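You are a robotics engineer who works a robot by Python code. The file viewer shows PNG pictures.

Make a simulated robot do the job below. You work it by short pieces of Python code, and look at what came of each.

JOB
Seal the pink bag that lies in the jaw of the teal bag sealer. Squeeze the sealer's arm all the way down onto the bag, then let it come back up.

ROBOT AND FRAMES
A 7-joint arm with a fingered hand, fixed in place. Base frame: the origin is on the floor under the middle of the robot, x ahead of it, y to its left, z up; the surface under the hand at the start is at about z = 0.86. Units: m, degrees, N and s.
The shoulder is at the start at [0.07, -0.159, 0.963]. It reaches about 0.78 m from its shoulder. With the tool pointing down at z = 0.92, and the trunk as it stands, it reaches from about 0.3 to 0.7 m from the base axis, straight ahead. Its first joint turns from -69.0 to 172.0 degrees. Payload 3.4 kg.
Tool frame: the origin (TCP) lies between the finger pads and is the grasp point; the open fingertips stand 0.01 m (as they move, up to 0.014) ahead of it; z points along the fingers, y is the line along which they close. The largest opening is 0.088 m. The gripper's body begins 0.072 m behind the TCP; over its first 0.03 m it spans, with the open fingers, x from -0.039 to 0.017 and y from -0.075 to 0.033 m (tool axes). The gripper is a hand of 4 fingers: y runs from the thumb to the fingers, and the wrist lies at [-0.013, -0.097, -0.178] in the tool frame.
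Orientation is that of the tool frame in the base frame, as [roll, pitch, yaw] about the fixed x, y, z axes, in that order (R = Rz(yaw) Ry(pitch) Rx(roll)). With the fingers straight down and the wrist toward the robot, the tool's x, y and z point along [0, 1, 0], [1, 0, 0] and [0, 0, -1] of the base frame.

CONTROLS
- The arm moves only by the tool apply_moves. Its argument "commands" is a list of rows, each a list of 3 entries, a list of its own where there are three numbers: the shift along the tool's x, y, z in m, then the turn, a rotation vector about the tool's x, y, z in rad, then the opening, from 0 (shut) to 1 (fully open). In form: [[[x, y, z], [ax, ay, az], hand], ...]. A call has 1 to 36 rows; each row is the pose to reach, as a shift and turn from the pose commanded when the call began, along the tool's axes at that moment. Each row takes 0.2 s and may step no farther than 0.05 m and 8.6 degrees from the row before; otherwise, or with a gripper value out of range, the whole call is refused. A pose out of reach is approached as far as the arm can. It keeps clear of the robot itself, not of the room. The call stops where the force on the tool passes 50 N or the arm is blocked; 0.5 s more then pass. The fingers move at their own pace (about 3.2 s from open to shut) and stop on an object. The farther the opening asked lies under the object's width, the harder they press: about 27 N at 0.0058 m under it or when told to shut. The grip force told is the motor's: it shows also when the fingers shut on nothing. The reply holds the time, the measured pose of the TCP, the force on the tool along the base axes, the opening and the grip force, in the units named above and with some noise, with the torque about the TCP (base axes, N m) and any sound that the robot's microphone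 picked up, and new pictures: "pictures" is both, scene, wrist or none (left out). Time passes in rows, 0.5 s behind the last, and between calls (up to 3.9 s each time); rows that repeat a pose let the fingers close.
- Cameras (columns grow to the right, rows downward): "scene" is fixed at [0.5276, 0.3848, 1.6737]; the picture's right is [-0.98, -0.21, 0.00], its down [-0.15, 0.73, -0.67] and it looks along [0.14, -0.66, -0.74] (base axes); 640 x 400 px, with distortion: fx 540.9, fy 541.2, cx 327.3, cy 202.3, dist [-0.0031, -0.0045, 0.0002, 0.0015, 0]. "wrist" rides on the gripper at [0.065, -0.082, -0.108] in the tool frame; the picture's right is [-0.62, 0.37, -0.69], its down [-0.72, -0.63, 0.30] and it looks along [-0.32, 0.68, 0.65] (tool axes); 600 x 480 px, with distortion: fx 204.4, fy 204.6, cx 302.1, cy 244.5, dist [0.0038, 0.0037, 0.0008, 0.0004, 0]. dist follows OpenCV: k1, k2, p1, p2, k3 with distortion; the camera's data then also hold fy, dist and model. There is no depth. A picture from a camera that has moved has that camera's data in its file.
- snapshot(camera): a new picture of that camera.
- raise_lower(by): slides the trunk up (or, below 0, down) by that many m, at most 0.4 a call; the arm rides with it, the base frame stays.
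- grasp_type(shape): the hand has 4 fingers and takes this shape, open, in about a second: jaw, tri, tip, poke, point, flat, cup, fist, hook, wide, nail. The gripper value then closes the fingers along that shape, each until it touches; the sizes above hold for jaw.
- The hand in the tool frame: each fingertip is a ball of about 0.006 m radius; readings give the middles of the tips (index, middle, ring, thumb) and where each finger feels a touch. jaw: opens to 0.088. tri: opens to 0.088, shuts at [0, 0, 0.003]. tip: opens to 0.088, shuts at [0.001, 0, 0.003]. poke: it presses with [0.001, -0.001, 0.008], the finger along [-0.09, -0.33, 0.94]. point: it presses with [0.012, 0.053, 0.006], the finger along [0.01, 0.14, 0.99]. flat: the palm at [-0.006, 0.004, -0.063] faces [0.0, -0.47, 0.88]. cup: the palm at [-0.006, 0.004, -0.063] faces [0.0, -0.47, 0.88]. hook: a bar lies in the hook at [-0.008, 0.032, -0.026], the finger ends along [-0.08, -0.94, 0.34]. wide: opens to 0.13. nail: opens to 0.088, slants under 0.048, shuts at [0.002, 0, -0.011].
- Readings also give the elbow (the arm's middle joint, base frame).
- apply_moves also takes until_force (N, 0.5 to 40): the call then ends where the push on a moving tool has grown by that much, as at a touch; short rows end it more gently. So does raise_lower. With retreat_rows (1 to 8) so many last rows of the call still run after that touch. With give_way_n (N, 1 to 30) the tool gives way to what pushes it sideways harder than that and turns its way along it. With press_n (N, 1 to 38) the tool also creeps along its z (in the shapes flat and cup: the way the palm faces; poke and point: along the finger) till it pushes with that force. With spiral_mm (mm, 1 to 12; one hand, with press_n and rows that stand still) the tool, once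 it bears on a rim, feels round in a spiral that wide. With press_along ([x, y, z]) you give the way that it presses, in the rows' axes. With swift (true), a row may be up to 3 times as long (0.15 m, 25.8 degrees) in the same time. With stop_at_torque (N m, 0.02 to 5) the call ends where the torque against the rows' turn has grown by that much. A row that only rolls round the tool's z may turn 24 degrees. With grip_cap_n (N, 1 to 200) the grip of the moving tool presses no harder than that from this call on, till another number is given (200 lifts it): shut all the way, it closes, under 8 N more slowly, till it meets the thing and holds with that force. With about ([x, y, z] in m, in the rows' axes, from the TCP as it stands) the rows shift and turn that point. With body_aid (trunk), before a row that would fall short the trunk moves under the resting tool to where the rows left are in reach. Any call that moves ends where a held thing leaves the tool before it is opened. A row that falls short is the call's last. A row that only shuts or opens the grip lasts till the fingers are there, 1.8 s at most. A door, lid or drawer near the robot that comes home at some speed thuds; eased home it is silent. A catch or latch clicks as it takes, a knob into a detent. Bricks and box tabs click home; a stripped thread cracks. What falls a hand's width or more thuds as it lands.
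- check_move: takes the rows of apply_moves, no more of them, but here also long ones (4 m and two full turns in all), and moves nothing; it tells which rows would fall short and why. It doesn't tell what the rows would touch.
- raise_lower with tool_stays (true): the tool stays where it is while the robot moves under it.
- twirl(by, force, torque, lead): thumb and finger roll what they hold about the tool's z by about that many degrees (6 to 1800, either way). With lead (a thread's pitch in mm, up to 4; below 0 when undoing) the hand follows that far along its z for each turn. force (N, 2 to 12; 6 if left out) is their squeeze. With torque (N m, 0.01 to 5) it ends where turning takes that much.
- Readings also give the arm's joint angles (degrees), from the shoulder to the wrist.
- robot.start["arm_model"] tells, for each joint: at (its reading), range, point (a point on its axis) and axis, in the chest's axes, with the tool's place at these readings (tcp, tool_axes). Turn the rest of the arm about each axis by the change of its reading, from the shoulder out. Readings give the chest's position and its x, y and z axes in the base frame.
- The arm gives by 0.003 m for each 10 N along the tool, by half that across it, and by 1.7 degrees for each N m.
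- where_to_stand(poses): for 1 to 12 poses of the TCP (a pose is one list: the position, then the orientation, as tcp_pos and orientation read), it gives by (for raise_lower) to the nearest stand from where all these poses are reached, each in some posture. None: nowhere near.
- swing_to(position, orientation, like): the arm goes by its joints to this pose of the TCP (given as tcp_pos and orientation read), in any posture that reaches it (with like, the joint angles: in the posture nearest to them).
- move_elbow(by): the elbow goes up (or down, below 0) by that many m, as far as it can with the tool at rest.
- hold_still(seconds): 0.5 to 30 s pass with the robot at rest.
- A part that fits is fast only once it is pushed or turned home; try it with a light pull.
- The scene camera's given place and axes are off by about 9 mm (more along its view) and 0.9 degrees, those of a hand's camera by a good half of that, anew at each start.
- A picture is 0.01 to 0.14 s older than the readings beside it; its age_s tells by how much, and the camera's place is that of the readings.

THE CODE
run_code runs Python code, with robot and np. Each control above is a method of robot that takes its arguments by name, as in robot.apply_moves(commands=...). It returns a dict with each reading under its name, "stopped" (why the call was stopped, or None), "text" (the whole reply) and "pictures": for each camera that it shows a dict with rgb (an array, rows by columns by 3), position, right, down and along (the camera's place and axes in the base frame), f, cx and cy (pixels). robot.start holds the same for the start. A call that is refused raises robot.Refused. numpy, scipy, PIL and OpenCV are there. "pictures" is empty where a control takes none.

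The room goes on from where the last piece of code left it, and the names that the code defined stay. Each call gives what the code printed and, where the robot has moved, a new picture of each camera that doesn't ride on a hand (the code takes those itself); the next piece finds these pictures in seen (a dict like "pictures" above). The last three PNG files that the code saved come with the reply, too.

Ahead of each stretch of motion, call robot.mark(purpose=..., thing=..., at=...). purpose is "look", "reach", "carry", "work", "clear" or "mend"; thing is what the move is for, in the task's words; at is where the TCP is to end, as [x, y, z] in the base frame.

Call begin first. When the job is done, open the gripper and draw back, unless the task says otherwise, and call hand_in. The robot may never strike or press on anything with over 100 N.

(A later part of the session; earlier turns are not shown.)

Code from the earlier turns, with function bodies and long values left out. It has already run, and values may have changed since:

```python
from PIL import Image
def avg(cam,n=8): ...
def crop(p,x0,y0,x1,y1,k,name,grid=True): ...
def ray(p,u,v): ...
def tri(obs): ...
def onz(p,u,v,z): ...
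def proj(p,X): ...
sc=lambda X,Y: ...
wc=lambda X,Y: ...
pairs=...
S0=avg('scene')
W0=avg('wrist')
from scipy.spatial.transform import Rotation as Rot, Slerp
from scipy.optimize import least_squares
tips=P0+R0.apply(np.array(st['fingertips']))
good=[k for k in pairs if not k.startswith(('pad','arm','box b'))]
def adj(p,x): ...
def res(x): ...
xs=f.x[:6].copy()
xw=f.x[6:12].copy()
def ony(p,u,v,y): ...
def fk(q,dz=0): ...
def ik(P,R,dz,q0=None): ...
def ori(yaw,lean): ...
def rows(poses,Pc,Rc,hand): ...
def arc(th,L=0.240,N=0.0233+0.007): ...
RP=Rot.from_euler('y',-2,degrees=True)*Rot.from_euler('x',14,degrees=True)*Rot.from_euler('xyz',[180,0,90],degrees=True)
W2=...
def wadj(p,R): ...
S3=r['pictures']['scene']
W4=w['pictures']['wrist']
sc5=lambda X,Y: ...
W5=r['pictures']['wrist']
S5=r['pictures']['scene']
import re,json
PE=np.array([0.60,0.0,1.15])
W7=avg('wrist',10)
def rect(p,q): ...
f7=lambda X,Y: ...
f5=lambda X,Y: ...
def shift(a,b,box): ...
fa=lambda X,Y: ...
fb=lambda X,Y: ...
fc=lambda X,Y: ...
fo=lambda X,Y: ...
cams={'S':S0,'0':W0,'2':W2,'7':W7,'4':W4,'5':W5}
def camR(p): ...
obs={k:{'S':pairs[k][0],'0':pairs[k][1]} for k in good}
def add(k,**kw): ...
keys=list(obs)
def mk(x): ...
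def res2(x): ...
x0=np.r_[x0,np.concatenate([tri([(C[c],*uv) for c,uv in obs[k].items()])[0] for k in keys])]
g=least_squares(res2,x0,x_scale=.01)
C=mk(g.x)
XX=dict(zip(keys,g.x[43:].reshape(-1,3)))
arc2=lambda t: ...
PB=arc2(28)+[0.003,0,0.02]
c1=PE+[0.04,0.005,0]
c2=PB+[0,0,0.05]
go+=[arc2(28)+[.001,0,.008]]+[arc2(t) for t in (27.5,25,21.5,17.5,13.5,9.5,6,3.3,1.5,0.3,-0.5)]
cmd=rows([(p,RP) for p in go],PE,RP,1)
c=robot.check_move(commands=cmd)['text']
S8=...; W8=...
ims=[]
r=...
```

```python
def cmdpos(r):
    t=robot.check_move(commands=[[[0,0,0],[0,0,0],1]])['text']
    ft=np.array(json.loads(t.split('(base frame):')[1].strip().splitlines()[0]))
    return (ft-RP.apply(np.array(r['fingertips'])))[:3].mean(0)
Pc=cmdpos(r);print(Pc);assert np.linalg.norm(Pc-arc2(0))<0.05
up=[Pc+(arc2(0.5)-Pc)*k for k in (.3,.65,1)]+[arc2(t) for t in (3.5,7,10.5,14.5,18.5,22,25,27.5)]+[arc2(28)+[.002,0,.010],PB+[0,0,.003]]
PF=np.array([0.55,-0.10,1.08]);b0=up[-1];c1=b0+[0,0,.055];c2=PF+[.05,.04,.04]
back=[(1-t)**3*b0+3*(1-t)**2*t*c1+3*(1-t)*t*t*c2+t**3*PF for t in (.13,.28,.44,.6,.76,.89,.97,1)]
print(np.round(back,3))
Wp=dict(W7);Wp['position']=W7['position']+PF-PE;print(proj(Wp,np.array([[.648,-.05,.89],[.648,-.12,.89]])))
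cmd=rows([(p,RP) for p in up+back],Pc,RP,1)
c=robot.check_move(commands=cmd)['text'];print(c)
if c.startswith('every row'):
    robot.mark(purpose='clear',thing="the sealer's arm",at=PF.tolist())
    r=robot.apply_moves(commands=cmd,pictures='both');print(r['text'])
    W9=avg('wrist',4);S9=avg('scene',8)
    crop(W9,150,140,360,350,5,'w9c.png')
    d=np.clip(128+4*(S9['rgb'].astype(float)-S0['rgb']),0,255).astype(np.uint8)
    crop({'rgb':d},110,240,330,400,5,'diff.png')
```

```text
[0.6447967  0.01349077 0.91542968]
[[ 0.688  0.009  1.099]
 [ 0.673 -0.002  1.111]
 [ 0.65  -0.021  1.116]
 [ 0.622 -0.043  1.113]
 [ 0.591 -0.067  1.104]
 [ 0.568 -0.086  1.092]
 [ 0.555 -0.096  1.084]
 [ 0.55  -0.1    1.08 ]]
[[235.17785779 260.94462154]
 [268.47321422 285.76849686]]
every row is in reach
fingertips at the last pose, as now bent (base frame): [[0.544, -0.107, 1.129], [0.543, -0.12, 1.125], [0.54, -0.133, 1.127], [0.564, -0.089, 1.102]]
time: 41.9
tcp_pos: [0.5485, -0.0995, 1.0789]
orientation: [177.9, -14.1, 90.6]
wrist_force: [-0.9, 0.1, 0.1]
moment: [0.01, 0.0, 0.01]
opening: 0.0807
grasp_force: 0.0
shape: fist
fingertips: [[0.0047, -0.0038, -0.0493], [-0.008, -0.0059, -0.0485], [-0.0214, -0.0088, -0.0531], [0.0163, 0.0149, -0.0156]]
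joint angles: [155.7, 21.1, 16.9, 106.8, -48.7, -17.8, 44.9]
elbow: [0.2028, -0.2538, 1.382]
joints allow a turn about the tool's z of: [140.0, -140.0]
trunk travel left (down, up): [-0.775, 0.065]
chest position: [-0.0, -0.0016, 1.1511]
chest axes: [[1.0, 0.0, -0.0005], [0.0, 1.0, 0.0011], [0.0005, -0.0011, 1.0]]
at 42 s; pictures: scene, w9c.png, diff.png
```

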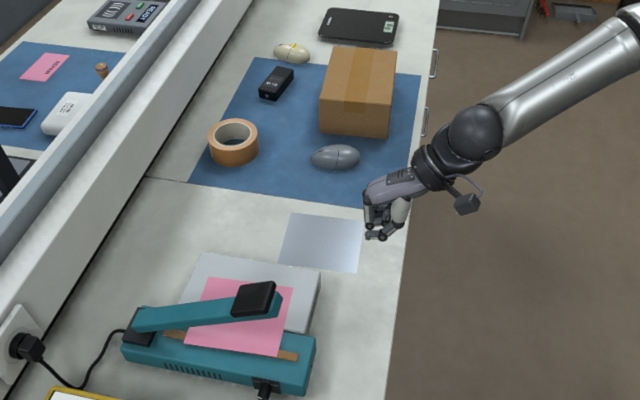

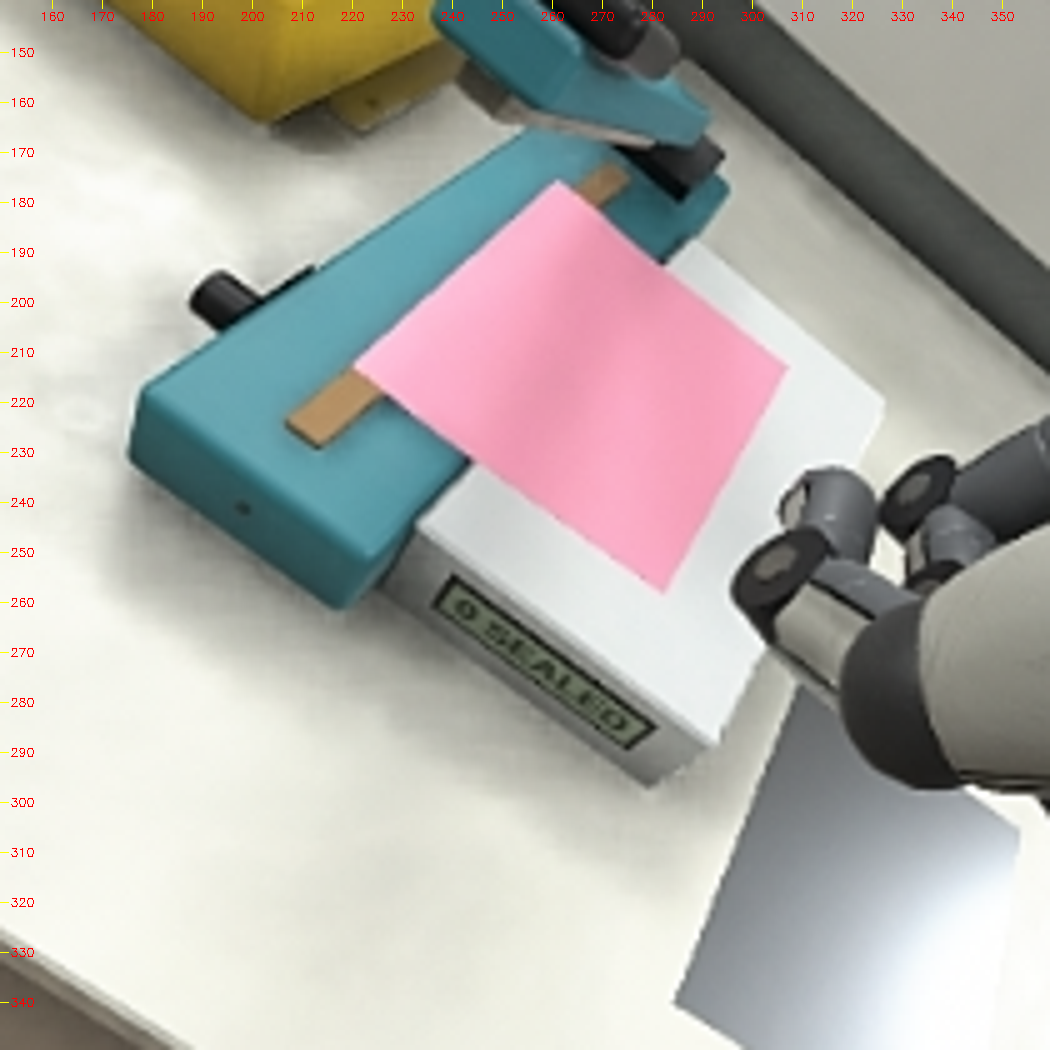

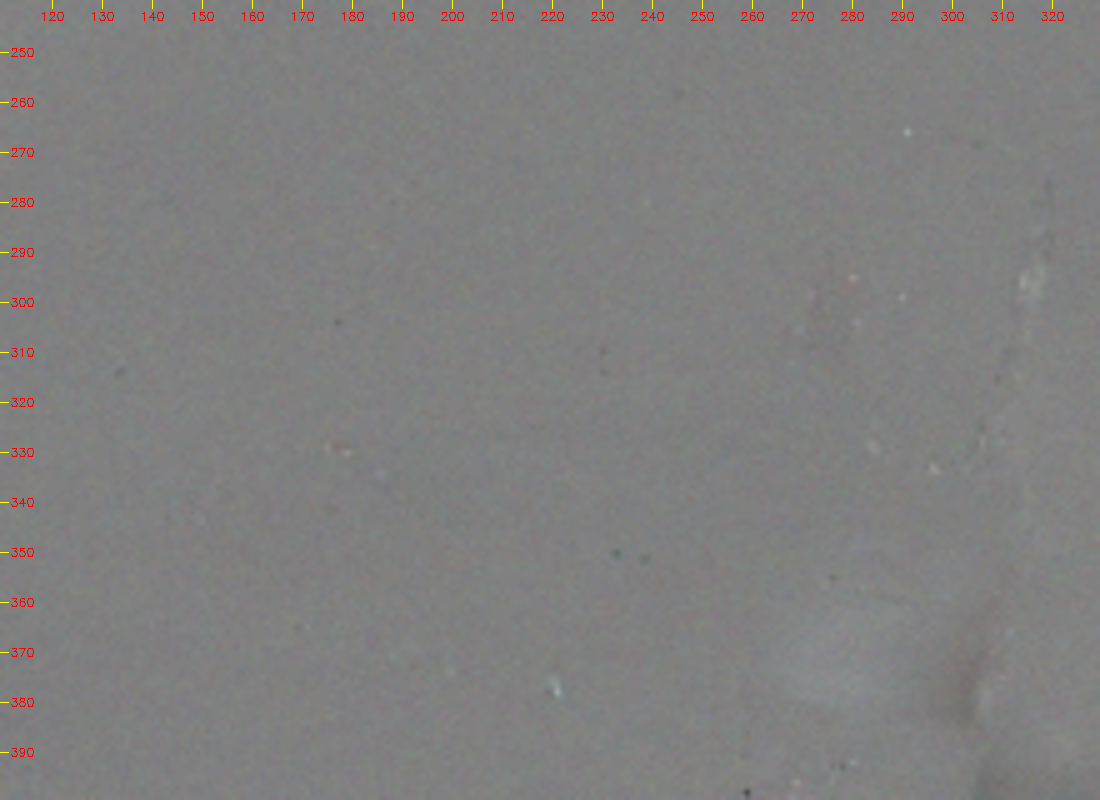

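```python
from scipy.ndimage import map_coordinates,gaussian_filter1d
def edge(p,a,b,wgt,hw=2.5):
    im=p['rgb'].astype(float)@np.array(wgt);a=np.array(a,float);b=np.array(b,float);t=(b-a)/np.linalg.norm(b-a);nn=np.array([-t[1],t[0]])
    s=np.arange(-hw,hw+.01,.1);pts=[]
    for u in np.linspace(0,1,int(np.linalg.norm(b-a))):
        c=a+(b-a)*u;q=c+s[:,None]*nn;v=map_coordinates(im,[q[:,1],q[:,0]],order=3);gq=np.abs(gaussian_filter1d(v,4,order=1));wq=np.clip(gq-.6*gq.max(),0,None)
        pts.append(c+nn*(s*wq).sum()/wq.sum())
    D=np.array([ray(C['S'],*q)[1] for q in pts]);N=np.linalg.svd(D)[2][-1]
    e=D@N;k=np.abs(e)<2*e.std();N=np.linalg.svd(D[k])[2][-1];return N,(D[k]@N).std()*540
Scl=dict(S5);Scl['rgb']=np.mean([S3['rgb'],S5['rgb'],S8['rgb']],0)
def yaw(N): d=np.cross(N,[0,0,1]);return np.degrees(np.arctan(d[1]/d[0]))
def pitch(N,y): d=np.cross(N,[-np.sin(np.radians(y)),np.cos(np.radians(y)),0]);return -np.degrees(np.arctan(d[2]/d[0]))
ys=[]
for nm,a,b,wg in [('base top edge',sc(110,672),sc(820,812),[0,.5,.5]),('base bottom',sc(130,728),sc(840,874),[1,0,0]),('tray edge',sc(570,74),sc(990,139),[-1,0,1])]:
    N,e=edge(S0,a,b,wg);ys.append(yaw(N));print(nm,yaw(N),e)
for nm,p,a,b,wg in [('closed top-left',Scl,sc5(140,538),sc5(740,655),[0,.5,.5]),('closed top-right',Scl,sc5(430,496),sc5(770,559),[1,0,0]),('open top-left',S0,sc(180,516),sc(700,447),[0,.5,.5]),('open bottom',S0,sc(490,521),sc(980,466),[1,0,0])]:
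    N,e=edge(p,a,b,wg);print(nm,[round(pitch(N,y),2) for y in ys],e)
for nm,a,b in [('bag far edge',sc(600,221),sc(850,249)),('bag end',sc(585,232),sc(545,345))]:
    N0,_=edge(S0,a,b,[1,-1,0]);N1,_=edge(Scl,a,b,[1,-1,0]);N2,_=edge(S9,a,b,[1,-1,0]);m=ray(C['S'],*((np.array(a)+b)/2))[1]
    print(nm,[(m@(N*np.sign(N@N0))*540).round(3) for N in (N0,N1,N2)])
Sx=avg('scene',30)
k=Sx['rgb'][372:400,246:286].astype(float).mean(2);k=np.clip((k-20)*4,0,255).astype(np.uint8)
Image.fromarray(k).resize((800,560),Image.LANCZOS).save('dial.png')
Image.fromarray(W9['rgb']).resize((1200,960),Image.LANCZOS).save('w9.png')
```

```text
base top edge 0.20633929155077035 0.13845286937206744
base bottom -0.0898425250328218 0.11998454609906822
tray edge -0.22028978802661872 0.1934402250149846
closed top-left [np.float64(-0.68), np.float64(-0.06), np.float64(0.21)] 0.05929643314360076
closed top-right [np.float64(-0.55), np.float64(0.02), np.float64(0.27)] 0.0873372075038942
open top-left [np.float64(28.05), np.float64(28.39), np.float64(28.54)] 0.07582782719546416
open bottom [np.float64(27.63), np.float64(28.0), np.float64(28.16)] 0.07751409442669324
bag far edge [np.float64(-0.058), np.float64(-0.08), np.float64(-0.044)]
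bag end [np.float64(-0.01), np.float64(-0.029), np.float64(-0.011)]
at 42 s; pictures: dial.png, w9.png
```

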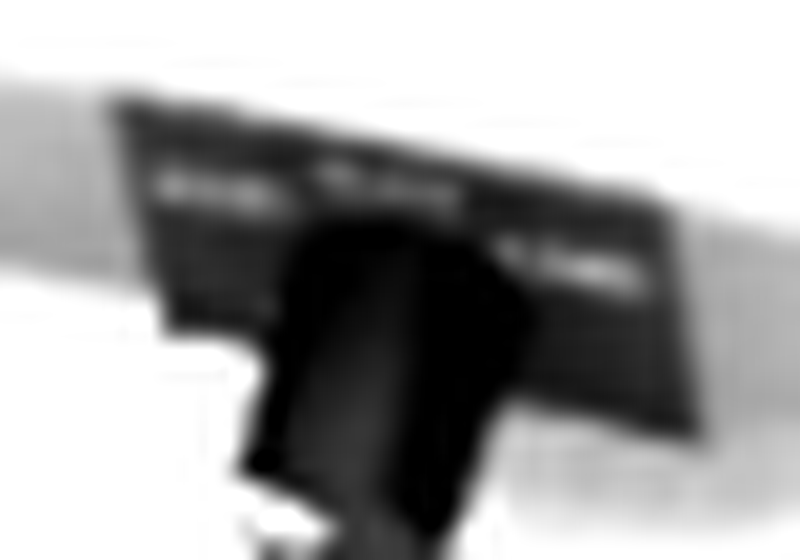

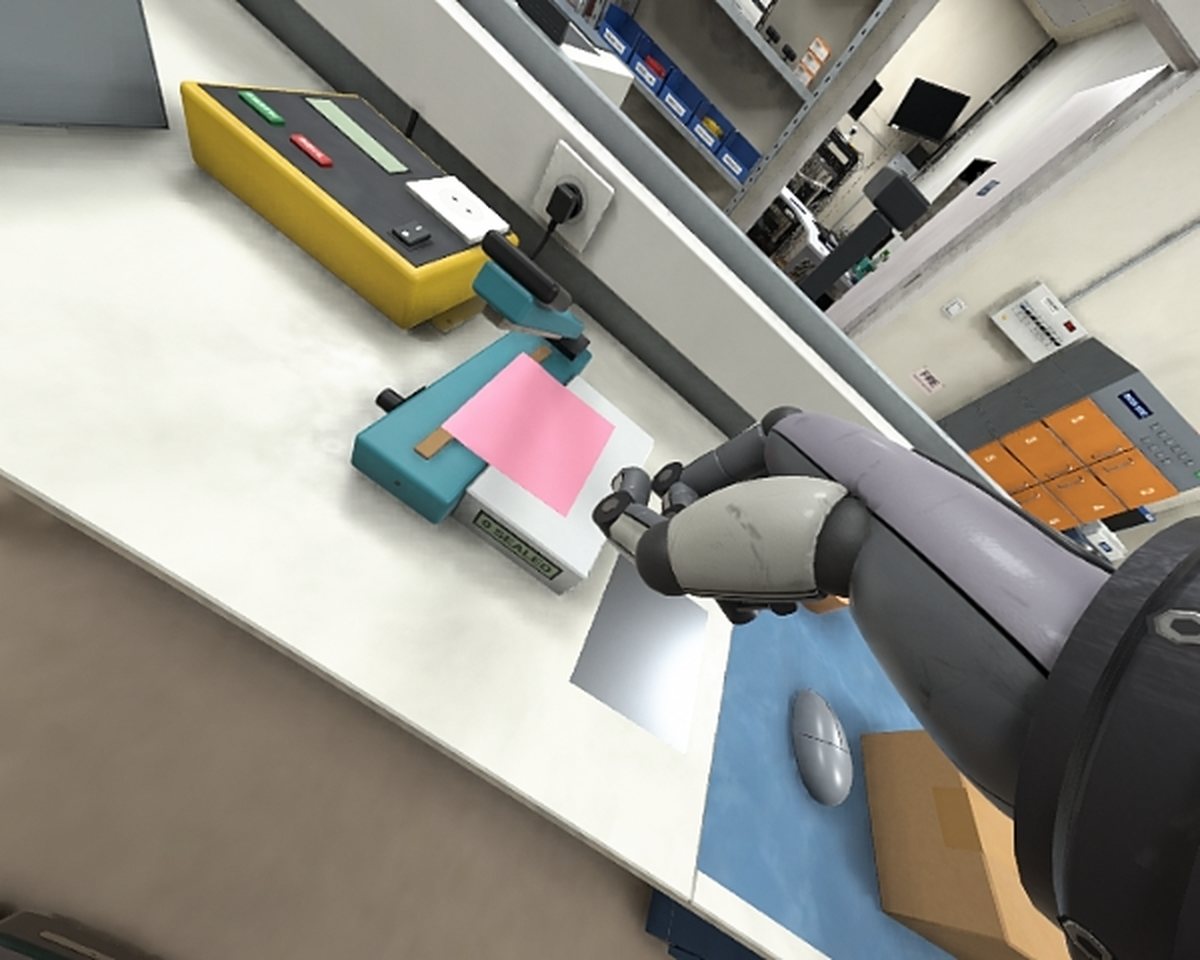

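```python
robot.mark(purpose='clear',thing="the sealer's arm",at=PF.tolist())
r=robot.grasp_type(shape='jaw');print(r['text'])
crop(avg('wrist',3),150,110,360,320,5,'last.png')
```

```text
time: 42.8
tcp_pos: [0.5488, -0.0998, 1.0791]
orientation: [178.0, -14.0, 90.6]
wrist_force: [0.7, -0.2, 0.4]
moment: [0.03, 0.02, 0.02]
opening: 0.078
grasp_force: 0.0
shape: jaw
fingertips: [[0.0043, 0.0459, 0.0027], [-0.0094, 0.0416, 0.0047], [-0.0228, 0.0431, 0.0023], [0.002, -0.0477, 0.002]]
joint angles: [155.7, 21.2, 17.0, 106.6, -48.7, -18.1, 44.7]
elbow: [0.2029, -0.2517, 1.3773]
trunk travel left (down, up): [-0.775, 0.065]
chest position: [-0.0, -0.0016, 1.1511]
chest axes: [[1.0, 0.0, -0.0006], [0.0, 1.0, 0.001], [0.0006, -0.001, 1.0]]
at 43 s; pictures: scene, last.png
```

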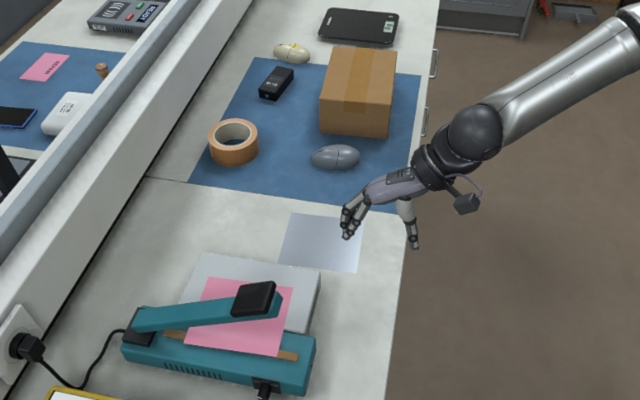

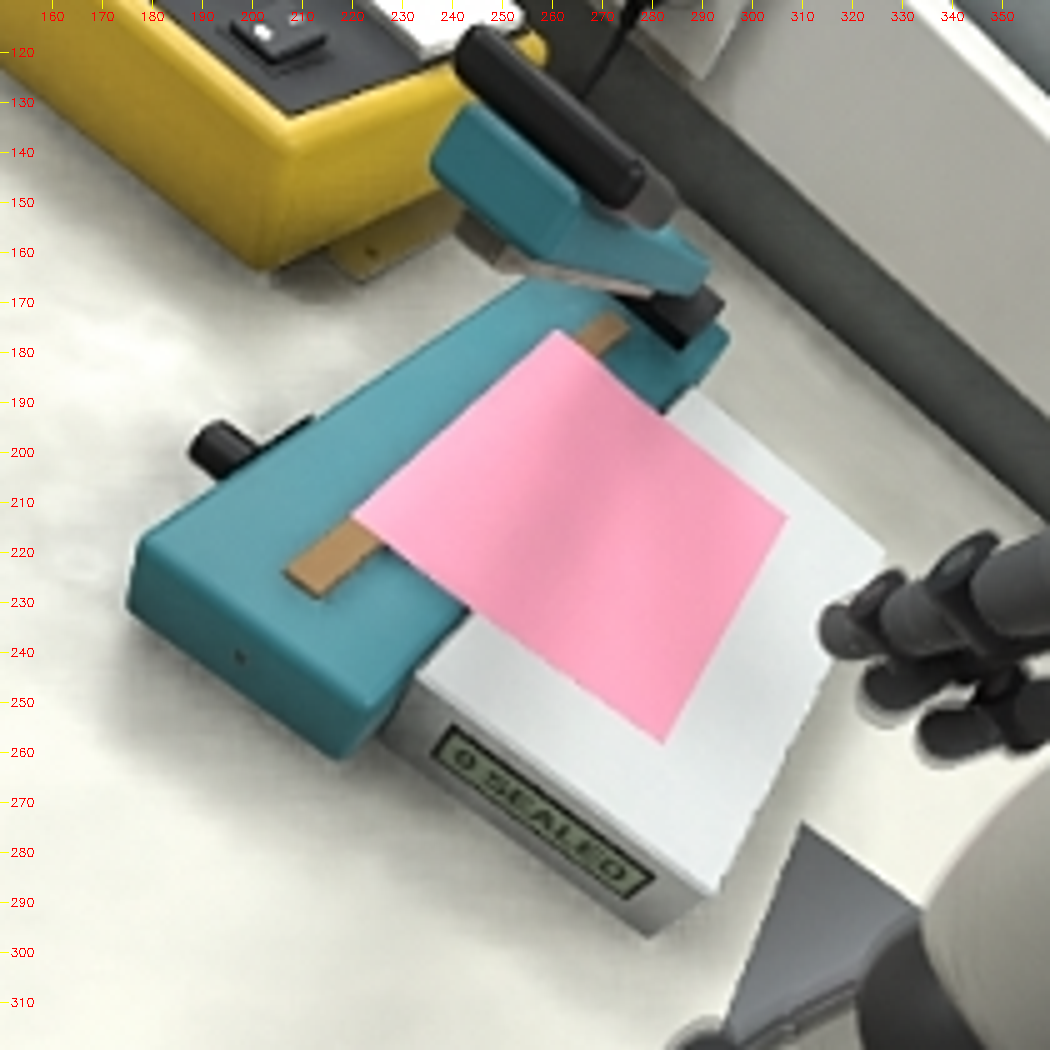

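Request:
hand_in()

```text
Handed in.
```

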